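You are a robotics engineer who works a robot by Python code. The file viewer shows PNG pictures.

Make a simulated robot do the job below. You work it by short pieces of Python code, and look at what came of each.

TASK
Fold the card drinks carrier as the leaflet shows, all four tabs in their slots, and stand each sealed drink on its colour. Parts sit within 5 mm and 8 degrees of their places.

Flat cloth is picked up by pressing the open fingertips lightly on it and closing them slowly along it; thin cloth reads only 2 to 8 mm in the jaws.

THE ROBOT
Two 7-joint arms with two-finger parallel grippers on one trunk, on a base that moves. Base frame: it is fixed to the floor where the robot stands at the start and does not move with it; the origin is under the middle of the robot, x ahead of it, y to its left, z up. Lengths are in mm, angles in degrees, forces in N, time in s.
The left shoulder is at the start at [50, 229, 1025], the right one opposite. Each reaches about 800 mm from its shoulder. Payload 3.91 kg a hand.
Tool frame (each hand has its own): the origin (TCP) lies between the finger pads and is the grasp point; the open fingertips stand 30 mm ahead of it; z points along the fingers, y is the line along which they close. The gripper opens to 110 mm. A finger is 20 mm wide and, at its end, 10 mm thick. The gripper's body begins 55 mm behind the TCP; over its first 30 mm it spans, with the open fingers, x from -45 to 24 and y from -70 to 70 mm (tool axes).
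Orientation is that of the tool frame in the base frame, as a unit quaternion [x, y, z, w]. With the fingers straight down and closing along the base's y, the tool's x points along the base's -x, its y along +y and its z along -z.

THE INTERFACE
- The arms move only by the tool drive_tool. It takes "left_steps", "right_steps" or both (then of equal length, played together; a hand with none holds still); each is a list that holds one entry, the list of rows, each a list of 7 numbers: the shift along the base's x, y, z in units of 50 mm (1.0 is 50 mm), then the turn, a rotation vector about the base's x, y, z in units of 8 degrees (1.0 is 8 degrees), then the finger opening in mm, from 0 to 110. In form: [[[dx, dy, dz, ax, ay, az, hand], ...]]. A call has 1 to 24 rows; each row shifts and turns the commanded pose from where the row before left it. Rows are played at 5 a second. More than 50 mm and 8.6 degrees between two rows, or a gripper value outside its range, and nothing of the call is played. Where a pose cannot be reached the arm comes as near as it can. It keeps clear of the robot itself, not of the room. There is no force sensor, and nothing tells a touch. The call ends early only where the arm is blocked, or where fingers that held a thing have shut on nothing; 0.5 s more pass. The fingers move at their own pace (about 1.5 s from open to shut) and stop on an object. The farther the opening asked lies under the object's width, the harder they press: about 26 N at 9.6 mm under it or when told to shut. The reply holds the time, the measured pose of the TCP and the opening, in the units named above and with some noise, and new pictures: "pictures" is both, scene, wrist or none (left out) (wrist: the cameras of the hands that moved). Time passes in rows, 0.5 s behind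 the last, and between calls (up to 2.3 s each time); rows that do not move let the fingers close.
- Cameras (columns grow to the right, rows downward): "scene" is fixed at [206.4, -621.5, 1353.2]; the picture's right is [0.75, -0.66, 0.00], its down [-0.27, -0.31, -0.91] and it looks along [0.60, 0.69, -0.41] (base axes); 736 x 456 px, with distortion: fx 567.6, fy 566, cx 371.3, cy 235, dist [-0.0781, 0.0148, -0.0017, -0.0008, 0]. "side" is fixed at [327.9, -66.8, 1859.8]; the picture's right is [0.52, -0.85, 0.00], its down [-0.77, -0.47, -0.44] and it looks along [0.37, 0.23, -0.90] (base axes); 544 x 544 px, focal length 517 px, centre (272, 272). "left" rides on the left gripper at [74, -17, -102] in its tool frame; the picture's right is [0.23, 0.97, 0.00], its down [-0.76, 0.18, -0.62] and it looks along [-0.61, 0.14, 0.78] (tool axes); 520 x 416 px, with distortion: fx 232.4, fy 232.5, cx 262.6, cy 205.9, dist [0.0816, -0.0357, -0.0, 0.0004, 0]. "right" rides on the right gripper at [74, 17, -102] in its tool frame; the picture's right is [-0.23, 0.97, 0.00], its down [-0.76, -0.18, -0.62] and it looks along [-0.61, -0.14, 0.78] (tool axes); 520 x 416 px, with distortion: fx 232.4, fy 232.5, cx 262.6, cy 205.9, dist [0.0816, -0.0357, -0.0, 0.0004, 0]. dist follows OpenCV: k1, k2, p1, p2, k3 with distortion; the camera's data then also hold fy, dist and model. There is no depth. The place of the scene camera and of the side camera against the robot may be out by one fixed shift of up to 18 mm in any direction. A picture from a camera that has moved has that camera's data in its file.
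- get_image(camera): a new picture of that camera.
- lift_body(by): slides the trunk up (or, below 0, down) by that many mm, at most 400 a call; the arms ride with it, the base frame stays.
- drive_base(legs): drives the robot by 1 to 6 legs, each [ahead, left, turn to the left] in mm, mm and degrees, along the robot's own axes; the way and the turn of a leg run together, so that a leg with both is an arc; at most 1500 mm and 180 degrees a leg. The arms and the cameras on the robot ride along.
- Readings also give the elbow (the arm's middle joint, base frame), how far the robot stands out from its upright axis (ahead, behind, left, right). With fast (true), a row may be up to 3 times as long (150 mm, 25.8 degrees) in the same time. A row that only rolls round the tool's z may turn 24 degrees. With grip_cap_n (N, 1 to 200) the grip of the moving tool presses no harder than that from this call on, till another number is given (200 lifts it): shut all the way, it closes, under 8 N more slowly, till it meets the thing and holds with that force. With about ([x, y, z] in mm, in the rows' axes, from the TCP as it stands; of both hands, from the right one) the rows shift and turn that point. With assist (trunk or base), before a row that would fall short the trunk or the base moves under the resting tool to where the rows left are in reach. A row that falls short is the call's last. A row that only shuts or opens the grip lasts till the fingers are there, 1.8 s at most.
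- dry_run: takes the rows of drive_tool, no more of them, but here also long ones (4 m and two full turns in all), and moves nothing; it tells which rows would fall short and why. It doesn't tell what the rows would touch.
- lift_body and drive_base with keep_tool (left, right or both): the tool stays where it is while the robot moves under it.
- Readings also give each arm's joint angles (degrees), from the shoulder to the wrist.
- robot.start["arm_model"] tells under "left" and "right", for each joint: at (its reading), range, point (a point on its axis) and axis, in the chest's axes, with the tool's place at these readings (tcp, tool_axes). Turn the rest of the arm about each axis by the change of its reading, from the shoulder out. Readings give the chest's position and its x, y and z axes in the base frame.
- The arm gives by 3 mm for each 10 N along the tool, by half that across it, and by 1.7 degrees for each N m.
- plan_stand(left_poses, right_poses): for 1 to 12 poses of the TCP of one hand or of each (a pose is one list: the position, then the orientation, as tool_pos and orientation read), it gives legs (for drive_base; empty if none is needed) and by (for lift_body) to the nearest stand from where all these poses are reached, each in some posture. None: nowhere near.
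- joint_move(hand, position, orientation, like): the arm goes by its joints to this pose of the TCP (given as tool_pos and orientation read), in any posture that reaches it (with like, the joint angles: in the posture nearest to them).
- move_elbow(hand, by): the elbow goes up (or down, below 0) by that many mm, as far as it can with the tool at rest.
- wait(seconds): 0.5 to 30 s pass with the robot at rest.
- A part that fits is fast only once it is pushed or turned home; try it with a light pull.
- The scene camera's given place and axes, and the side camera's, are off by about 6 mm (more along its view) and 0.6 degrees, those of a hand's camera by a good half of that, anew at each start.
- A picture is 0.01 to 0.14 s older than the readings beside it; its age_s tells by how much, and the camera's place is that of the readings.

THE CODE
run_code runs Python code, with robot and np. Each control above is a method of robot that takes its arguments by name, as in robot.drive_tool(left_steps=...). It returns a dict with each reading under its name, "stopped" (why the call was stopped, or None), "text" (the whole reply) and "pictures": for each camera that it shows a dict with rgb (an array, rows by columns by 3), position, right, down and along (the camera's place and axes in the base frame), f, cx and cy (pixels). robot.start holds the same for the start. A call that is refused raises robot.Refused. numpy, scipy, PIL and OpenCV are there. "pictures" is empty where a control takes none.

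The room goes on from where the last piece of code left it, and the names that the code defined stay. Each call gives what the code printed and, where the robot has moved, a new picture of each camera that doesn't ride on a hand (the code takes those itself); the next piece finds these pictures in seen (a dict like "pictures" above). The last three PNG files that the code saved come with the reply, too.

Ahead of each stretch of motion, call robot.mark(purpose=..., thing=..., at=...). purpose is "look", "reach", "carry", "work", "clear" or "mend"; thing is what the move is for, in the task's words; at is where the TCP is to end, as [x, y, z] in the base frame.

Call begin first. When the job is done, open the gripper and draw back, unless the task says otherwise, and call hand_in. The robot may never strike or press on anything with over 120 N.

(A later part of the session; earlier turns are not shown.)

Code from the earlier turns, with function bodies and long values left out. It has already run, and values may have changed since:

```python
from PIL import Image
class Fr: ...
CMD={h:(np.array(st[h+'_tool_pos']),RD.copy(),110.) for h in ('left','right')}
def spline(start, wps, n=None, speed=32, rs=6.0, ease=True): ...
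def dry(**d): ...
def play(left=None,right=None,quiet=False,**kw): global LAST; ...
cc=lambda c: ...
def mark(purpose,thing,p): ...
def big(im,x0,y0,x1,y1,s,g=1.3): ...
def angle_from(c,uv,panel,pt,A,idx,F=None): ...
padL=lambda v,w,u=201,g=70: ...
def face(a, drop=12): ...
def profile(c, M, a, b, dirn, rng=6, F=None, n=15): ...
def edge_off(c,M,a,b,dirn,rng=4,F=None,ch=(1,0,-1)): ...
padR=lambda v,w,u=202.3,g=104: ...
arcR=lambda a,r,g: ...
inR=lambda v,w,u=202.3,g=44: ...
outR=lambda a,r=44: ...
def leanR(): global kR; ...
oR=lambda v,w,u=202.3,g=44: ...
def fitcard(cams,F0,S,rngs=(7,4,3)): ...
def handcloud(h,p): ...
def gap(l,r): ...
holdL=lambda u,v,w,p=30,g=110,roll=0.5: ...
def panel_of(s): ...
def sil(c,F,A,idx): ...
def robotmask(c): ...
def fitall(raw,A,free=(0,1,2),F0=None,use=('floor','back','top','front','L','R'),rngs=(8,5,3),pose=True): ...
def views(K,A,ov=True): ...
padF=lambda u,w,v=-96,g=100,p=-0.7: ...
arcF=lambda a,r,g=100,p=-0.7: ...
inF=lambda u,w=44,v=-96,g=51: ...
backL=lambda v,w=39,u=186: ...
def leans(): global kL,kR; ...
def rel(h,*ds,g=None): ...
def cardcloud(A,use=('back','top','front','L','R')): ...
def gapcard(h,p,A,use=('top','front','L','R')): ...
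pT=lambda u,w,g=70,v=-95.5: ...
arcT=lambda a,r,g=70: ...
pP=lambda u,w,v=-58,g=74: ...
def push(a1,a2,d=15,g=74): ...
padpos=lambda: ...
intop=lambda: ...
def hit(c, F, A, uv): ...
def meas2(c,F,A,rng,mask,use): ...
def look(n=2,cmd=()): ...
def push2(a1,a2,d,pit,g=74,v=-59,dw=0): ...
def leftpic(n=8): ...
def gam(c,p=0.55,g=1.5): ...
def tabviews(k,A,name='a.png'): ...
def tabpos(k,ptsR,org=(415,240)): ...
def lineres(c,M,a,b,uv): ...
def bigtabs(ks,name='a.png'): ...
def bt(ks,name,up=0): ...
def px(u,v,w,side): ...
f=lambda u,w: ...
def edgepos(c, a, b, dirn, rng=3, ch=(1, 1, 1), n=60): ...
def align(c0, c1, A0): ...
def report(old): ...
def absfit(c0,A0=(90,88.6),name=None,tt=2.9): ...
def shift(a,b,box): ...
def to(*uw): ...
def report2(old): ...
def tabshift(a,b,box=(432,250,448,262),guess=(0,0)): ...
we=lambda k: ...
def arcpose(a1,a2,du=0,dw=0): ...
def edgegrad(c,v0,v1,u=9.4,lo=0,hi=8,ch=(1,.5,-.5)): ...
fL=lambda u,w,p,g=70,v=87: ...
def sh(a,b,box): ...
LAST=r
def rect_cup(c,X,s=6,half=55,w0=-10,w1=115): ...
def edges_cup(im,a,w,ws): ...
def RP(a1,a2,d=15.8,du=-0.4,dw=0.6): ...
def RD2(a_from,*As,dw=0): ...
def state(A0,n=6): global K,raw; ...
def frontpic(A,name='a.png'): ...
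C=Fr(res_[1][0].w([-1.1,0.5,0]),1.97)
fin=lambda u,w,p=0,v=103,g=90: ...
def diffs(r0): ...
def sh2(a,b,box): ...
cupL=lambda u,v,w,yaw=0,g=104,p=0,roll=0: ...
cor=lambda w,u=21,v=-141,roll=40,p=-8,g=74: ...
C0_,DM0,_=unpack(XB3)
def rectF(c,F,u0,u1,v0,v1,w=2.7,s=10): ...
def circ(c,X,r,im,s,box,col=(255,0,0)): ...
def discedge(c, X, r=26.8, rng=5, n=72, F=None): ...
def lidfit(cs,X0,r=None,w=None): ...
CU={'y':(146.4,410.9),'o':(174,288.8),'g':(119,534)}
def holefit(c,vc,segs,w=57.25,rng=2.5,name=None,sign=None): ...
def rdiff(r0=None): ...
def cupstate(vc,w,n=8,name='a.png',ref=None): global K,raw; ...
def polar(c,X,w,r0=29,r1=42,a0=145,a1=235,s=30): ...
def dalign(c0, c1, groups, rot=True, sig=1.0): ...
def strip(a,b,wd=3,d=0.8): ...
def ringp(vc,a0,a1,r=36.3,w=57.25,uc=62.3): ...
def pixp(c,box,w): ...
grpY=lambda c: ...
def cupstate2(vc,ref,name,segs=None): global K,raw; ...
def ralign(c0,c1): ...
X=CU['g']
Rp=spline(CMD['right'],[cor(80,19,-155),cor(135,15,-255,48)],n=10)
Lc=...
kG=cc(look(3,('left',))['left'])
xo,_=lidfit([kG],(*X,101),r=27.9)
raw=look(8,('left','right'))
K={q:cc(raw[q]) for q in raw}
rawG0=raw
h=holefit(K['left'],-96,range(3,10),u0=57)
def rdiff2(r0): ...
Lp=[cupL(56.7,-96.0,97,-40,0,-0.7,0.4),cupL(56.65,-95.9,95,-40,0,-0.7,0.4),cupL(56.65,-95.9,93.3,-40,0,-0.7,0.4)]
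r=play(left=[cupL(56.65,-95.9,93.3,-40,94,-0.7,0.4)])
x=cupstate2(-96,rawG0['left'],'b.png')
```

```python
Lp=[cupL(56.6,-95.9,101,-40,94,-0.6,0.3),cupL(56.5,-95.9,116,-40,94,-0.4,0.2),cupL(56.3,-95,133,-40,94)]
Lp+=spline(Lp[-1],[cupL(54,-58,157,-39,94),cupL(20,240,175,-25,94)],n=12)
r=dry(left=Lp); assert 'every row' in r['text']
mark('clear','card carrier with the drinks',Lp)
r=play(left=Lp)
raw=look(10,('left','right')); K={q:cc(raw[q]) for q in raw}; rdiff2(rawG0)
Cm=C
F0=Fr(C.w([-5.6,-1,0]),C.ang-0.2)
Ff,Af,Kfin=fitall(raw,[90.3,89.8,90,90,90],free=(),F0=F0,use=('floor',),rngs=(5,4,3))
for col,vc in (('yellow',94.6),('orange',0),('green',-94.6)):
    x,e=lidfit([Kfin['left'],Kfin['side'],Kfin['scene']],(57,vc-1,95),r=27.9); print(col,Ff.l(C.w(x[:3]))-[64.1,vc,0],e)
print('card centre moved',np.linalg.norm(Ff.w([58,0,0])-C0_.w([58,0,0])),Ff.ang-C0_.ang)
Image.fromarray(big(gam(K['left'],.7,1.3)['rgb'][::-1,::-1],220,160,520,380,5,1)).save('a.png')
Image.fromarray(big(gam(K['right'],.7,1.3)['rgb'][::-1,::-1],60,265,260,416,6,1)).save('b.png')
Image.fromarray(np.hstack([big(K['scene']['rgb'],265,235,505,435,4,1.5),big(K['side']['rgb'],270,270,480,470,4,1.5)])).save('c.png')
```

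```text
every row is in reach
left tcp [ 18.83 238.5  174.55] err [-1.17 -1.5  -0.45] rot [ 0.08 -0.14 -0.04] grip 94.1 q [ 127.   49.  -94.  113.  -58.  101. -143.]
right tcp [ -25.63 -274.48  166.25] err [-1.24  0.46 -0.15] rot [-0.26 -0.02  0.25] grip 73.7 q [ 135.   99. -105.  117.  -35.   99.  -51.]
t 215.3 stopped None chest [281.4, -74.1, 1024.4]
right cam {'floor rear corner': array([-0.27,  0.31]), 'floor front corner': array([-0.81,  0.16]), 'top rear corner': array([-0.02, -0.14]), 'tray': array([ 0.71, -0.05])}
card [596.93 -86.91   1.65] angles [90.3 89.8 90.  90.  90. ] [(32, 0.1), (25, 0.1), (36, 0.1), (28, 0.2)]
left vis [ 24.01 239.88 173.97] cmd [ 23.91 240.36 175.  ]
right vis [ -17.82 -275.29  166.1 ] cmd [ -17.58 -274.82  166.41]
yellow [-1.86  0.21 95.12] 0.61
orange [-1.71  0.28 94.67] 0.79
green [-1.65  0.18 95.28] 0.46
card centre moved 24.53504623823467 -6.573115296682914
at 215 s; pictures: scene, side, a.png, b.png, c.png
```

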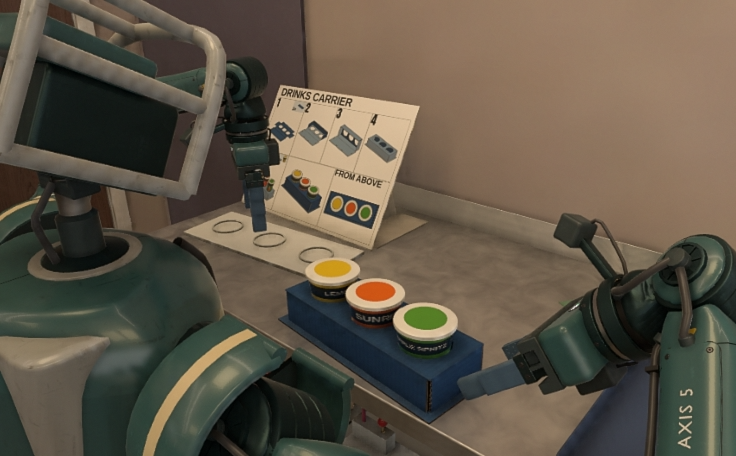

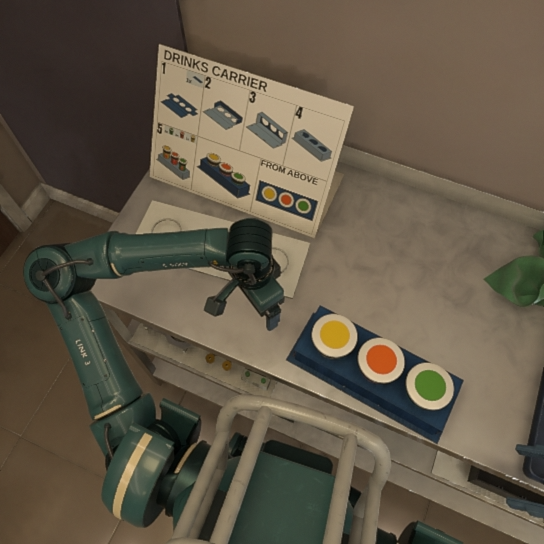

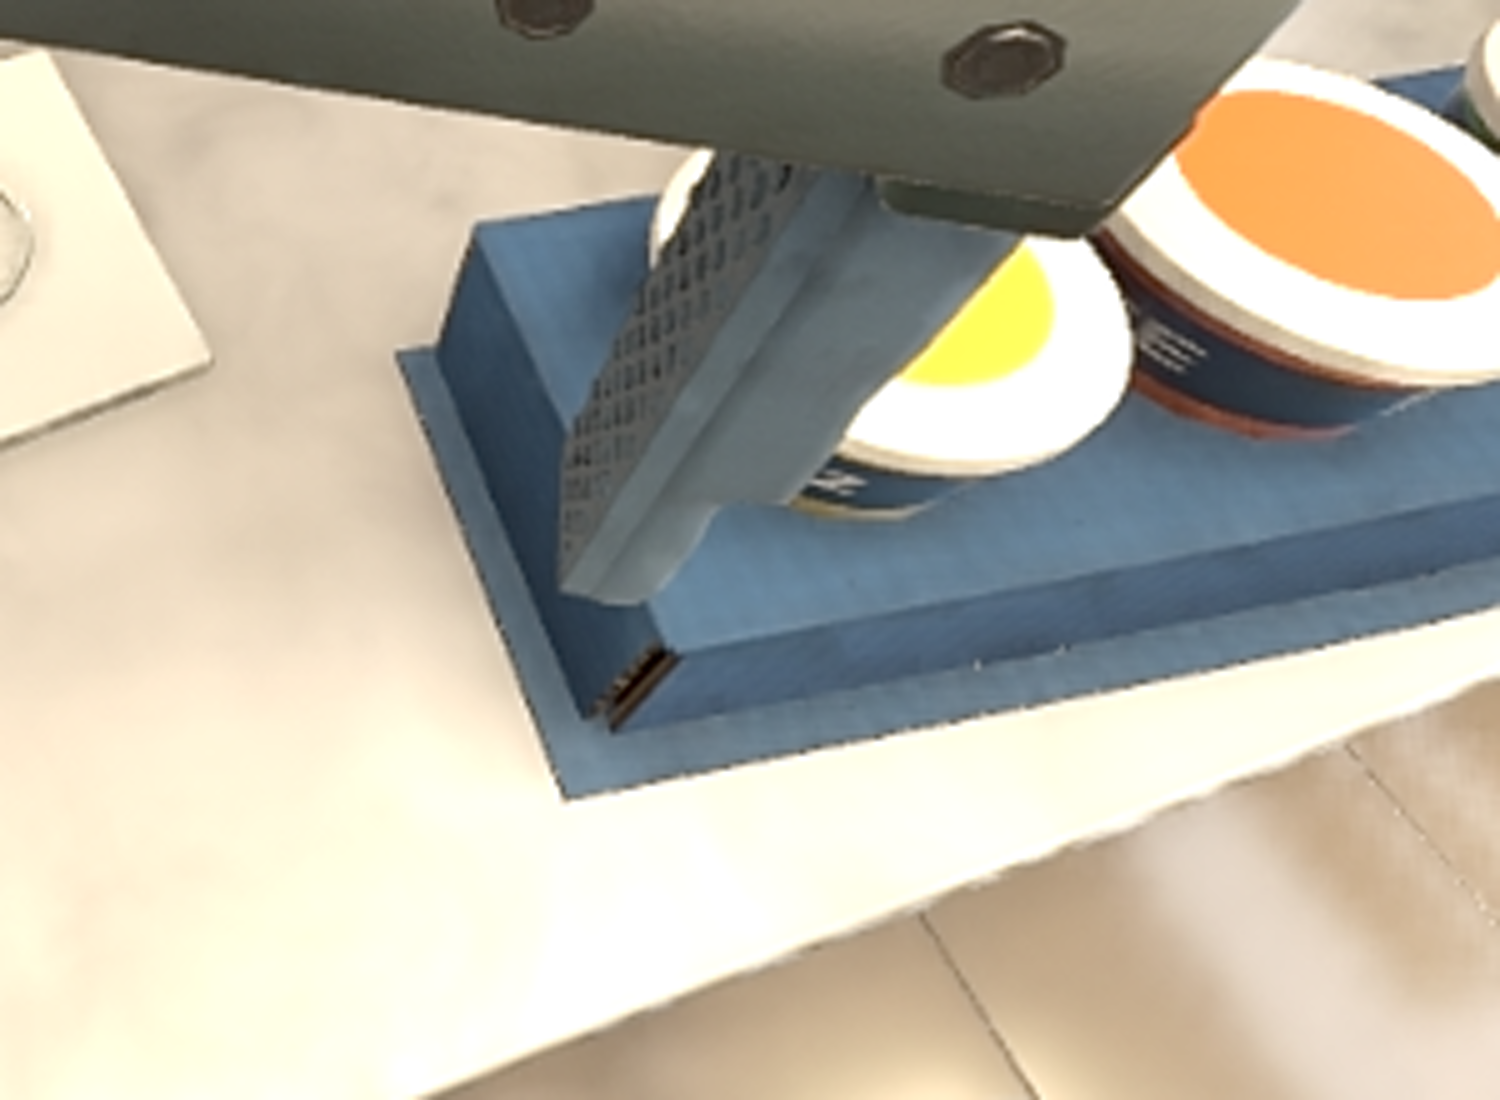

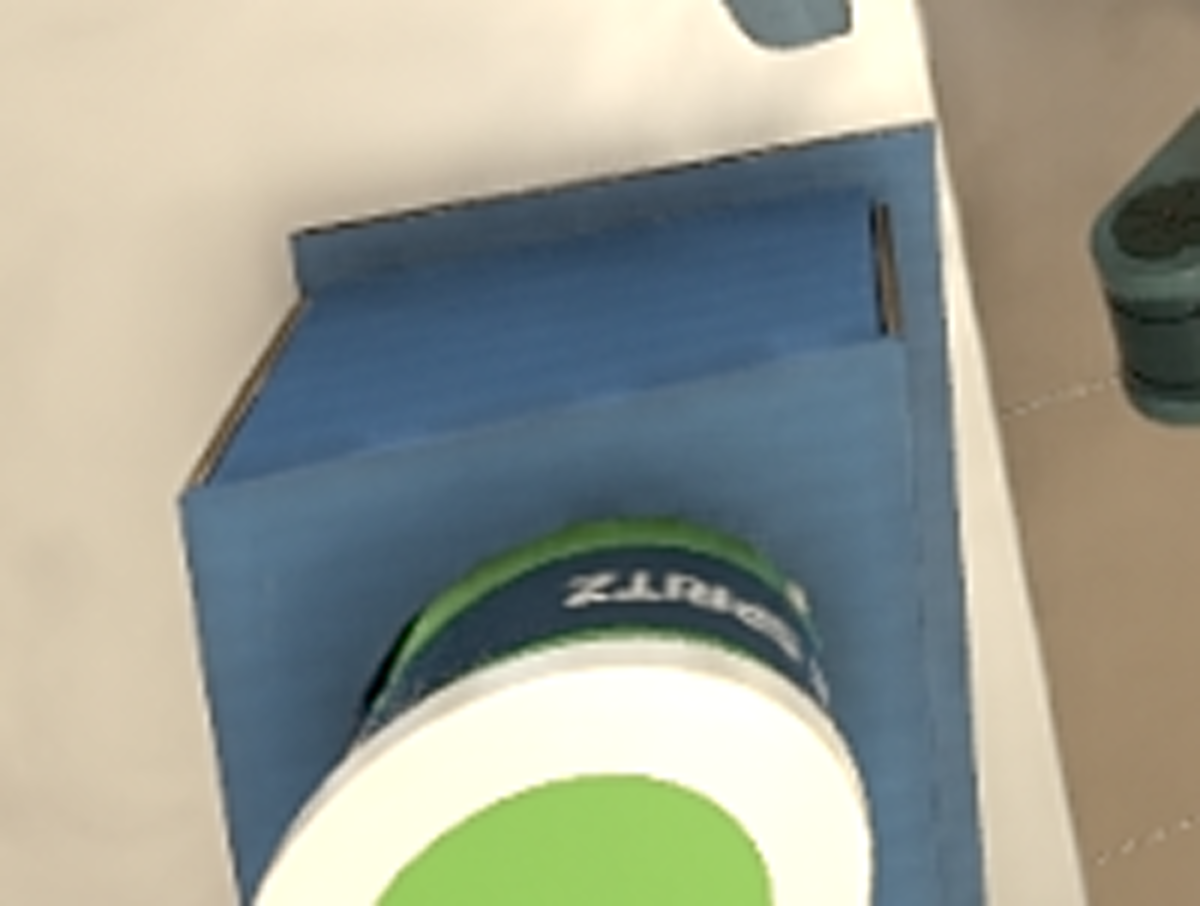

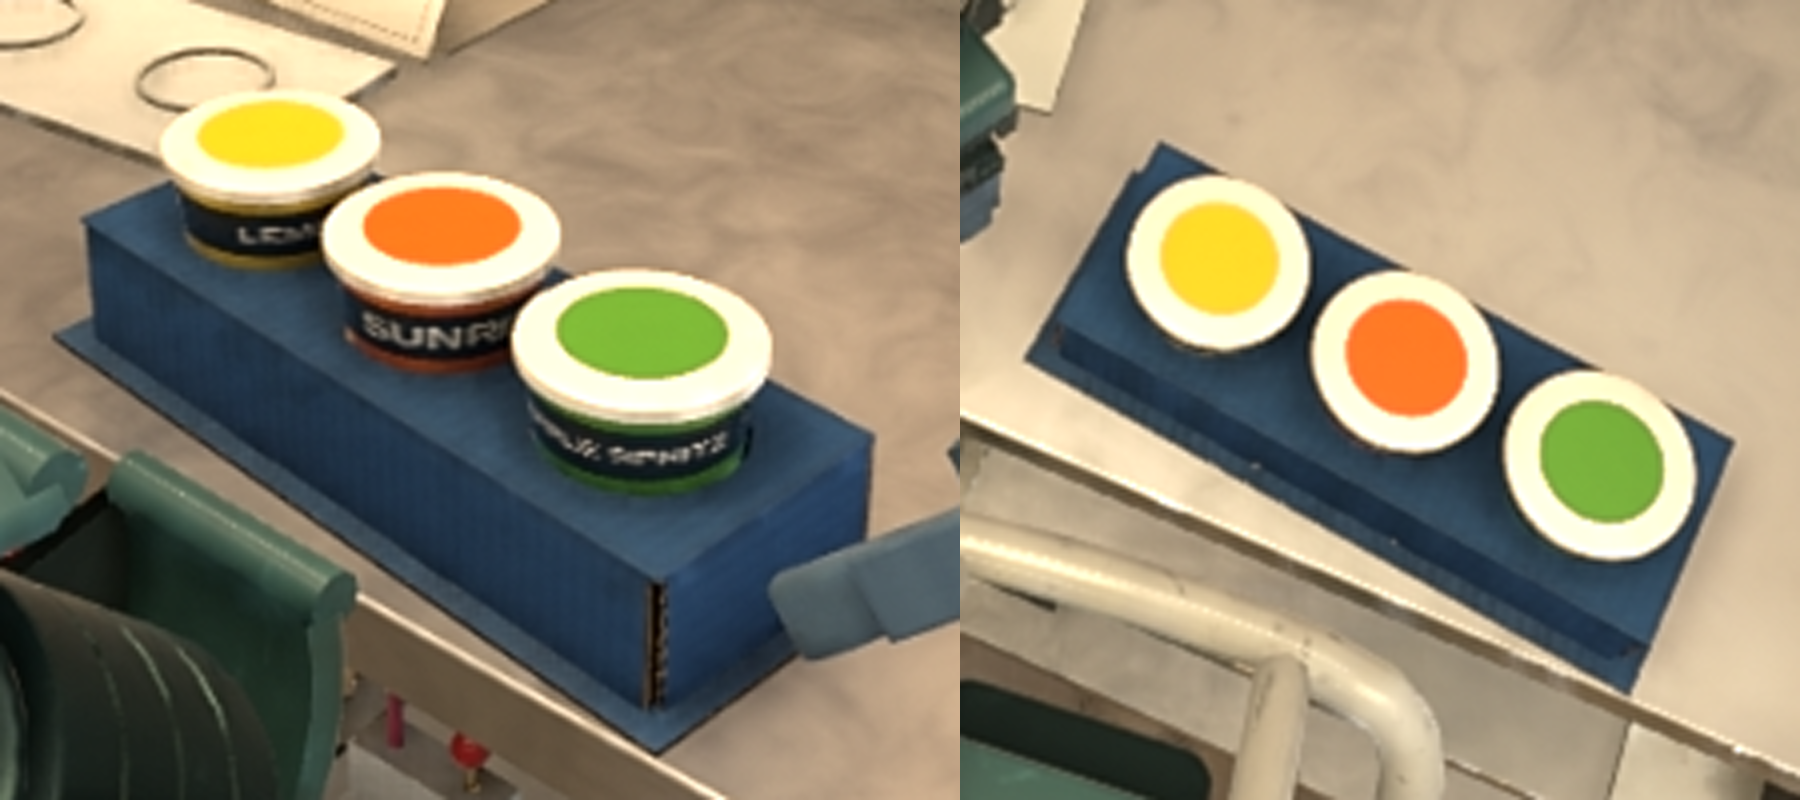

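Request:
hand_in()

```text
Handed in.
```

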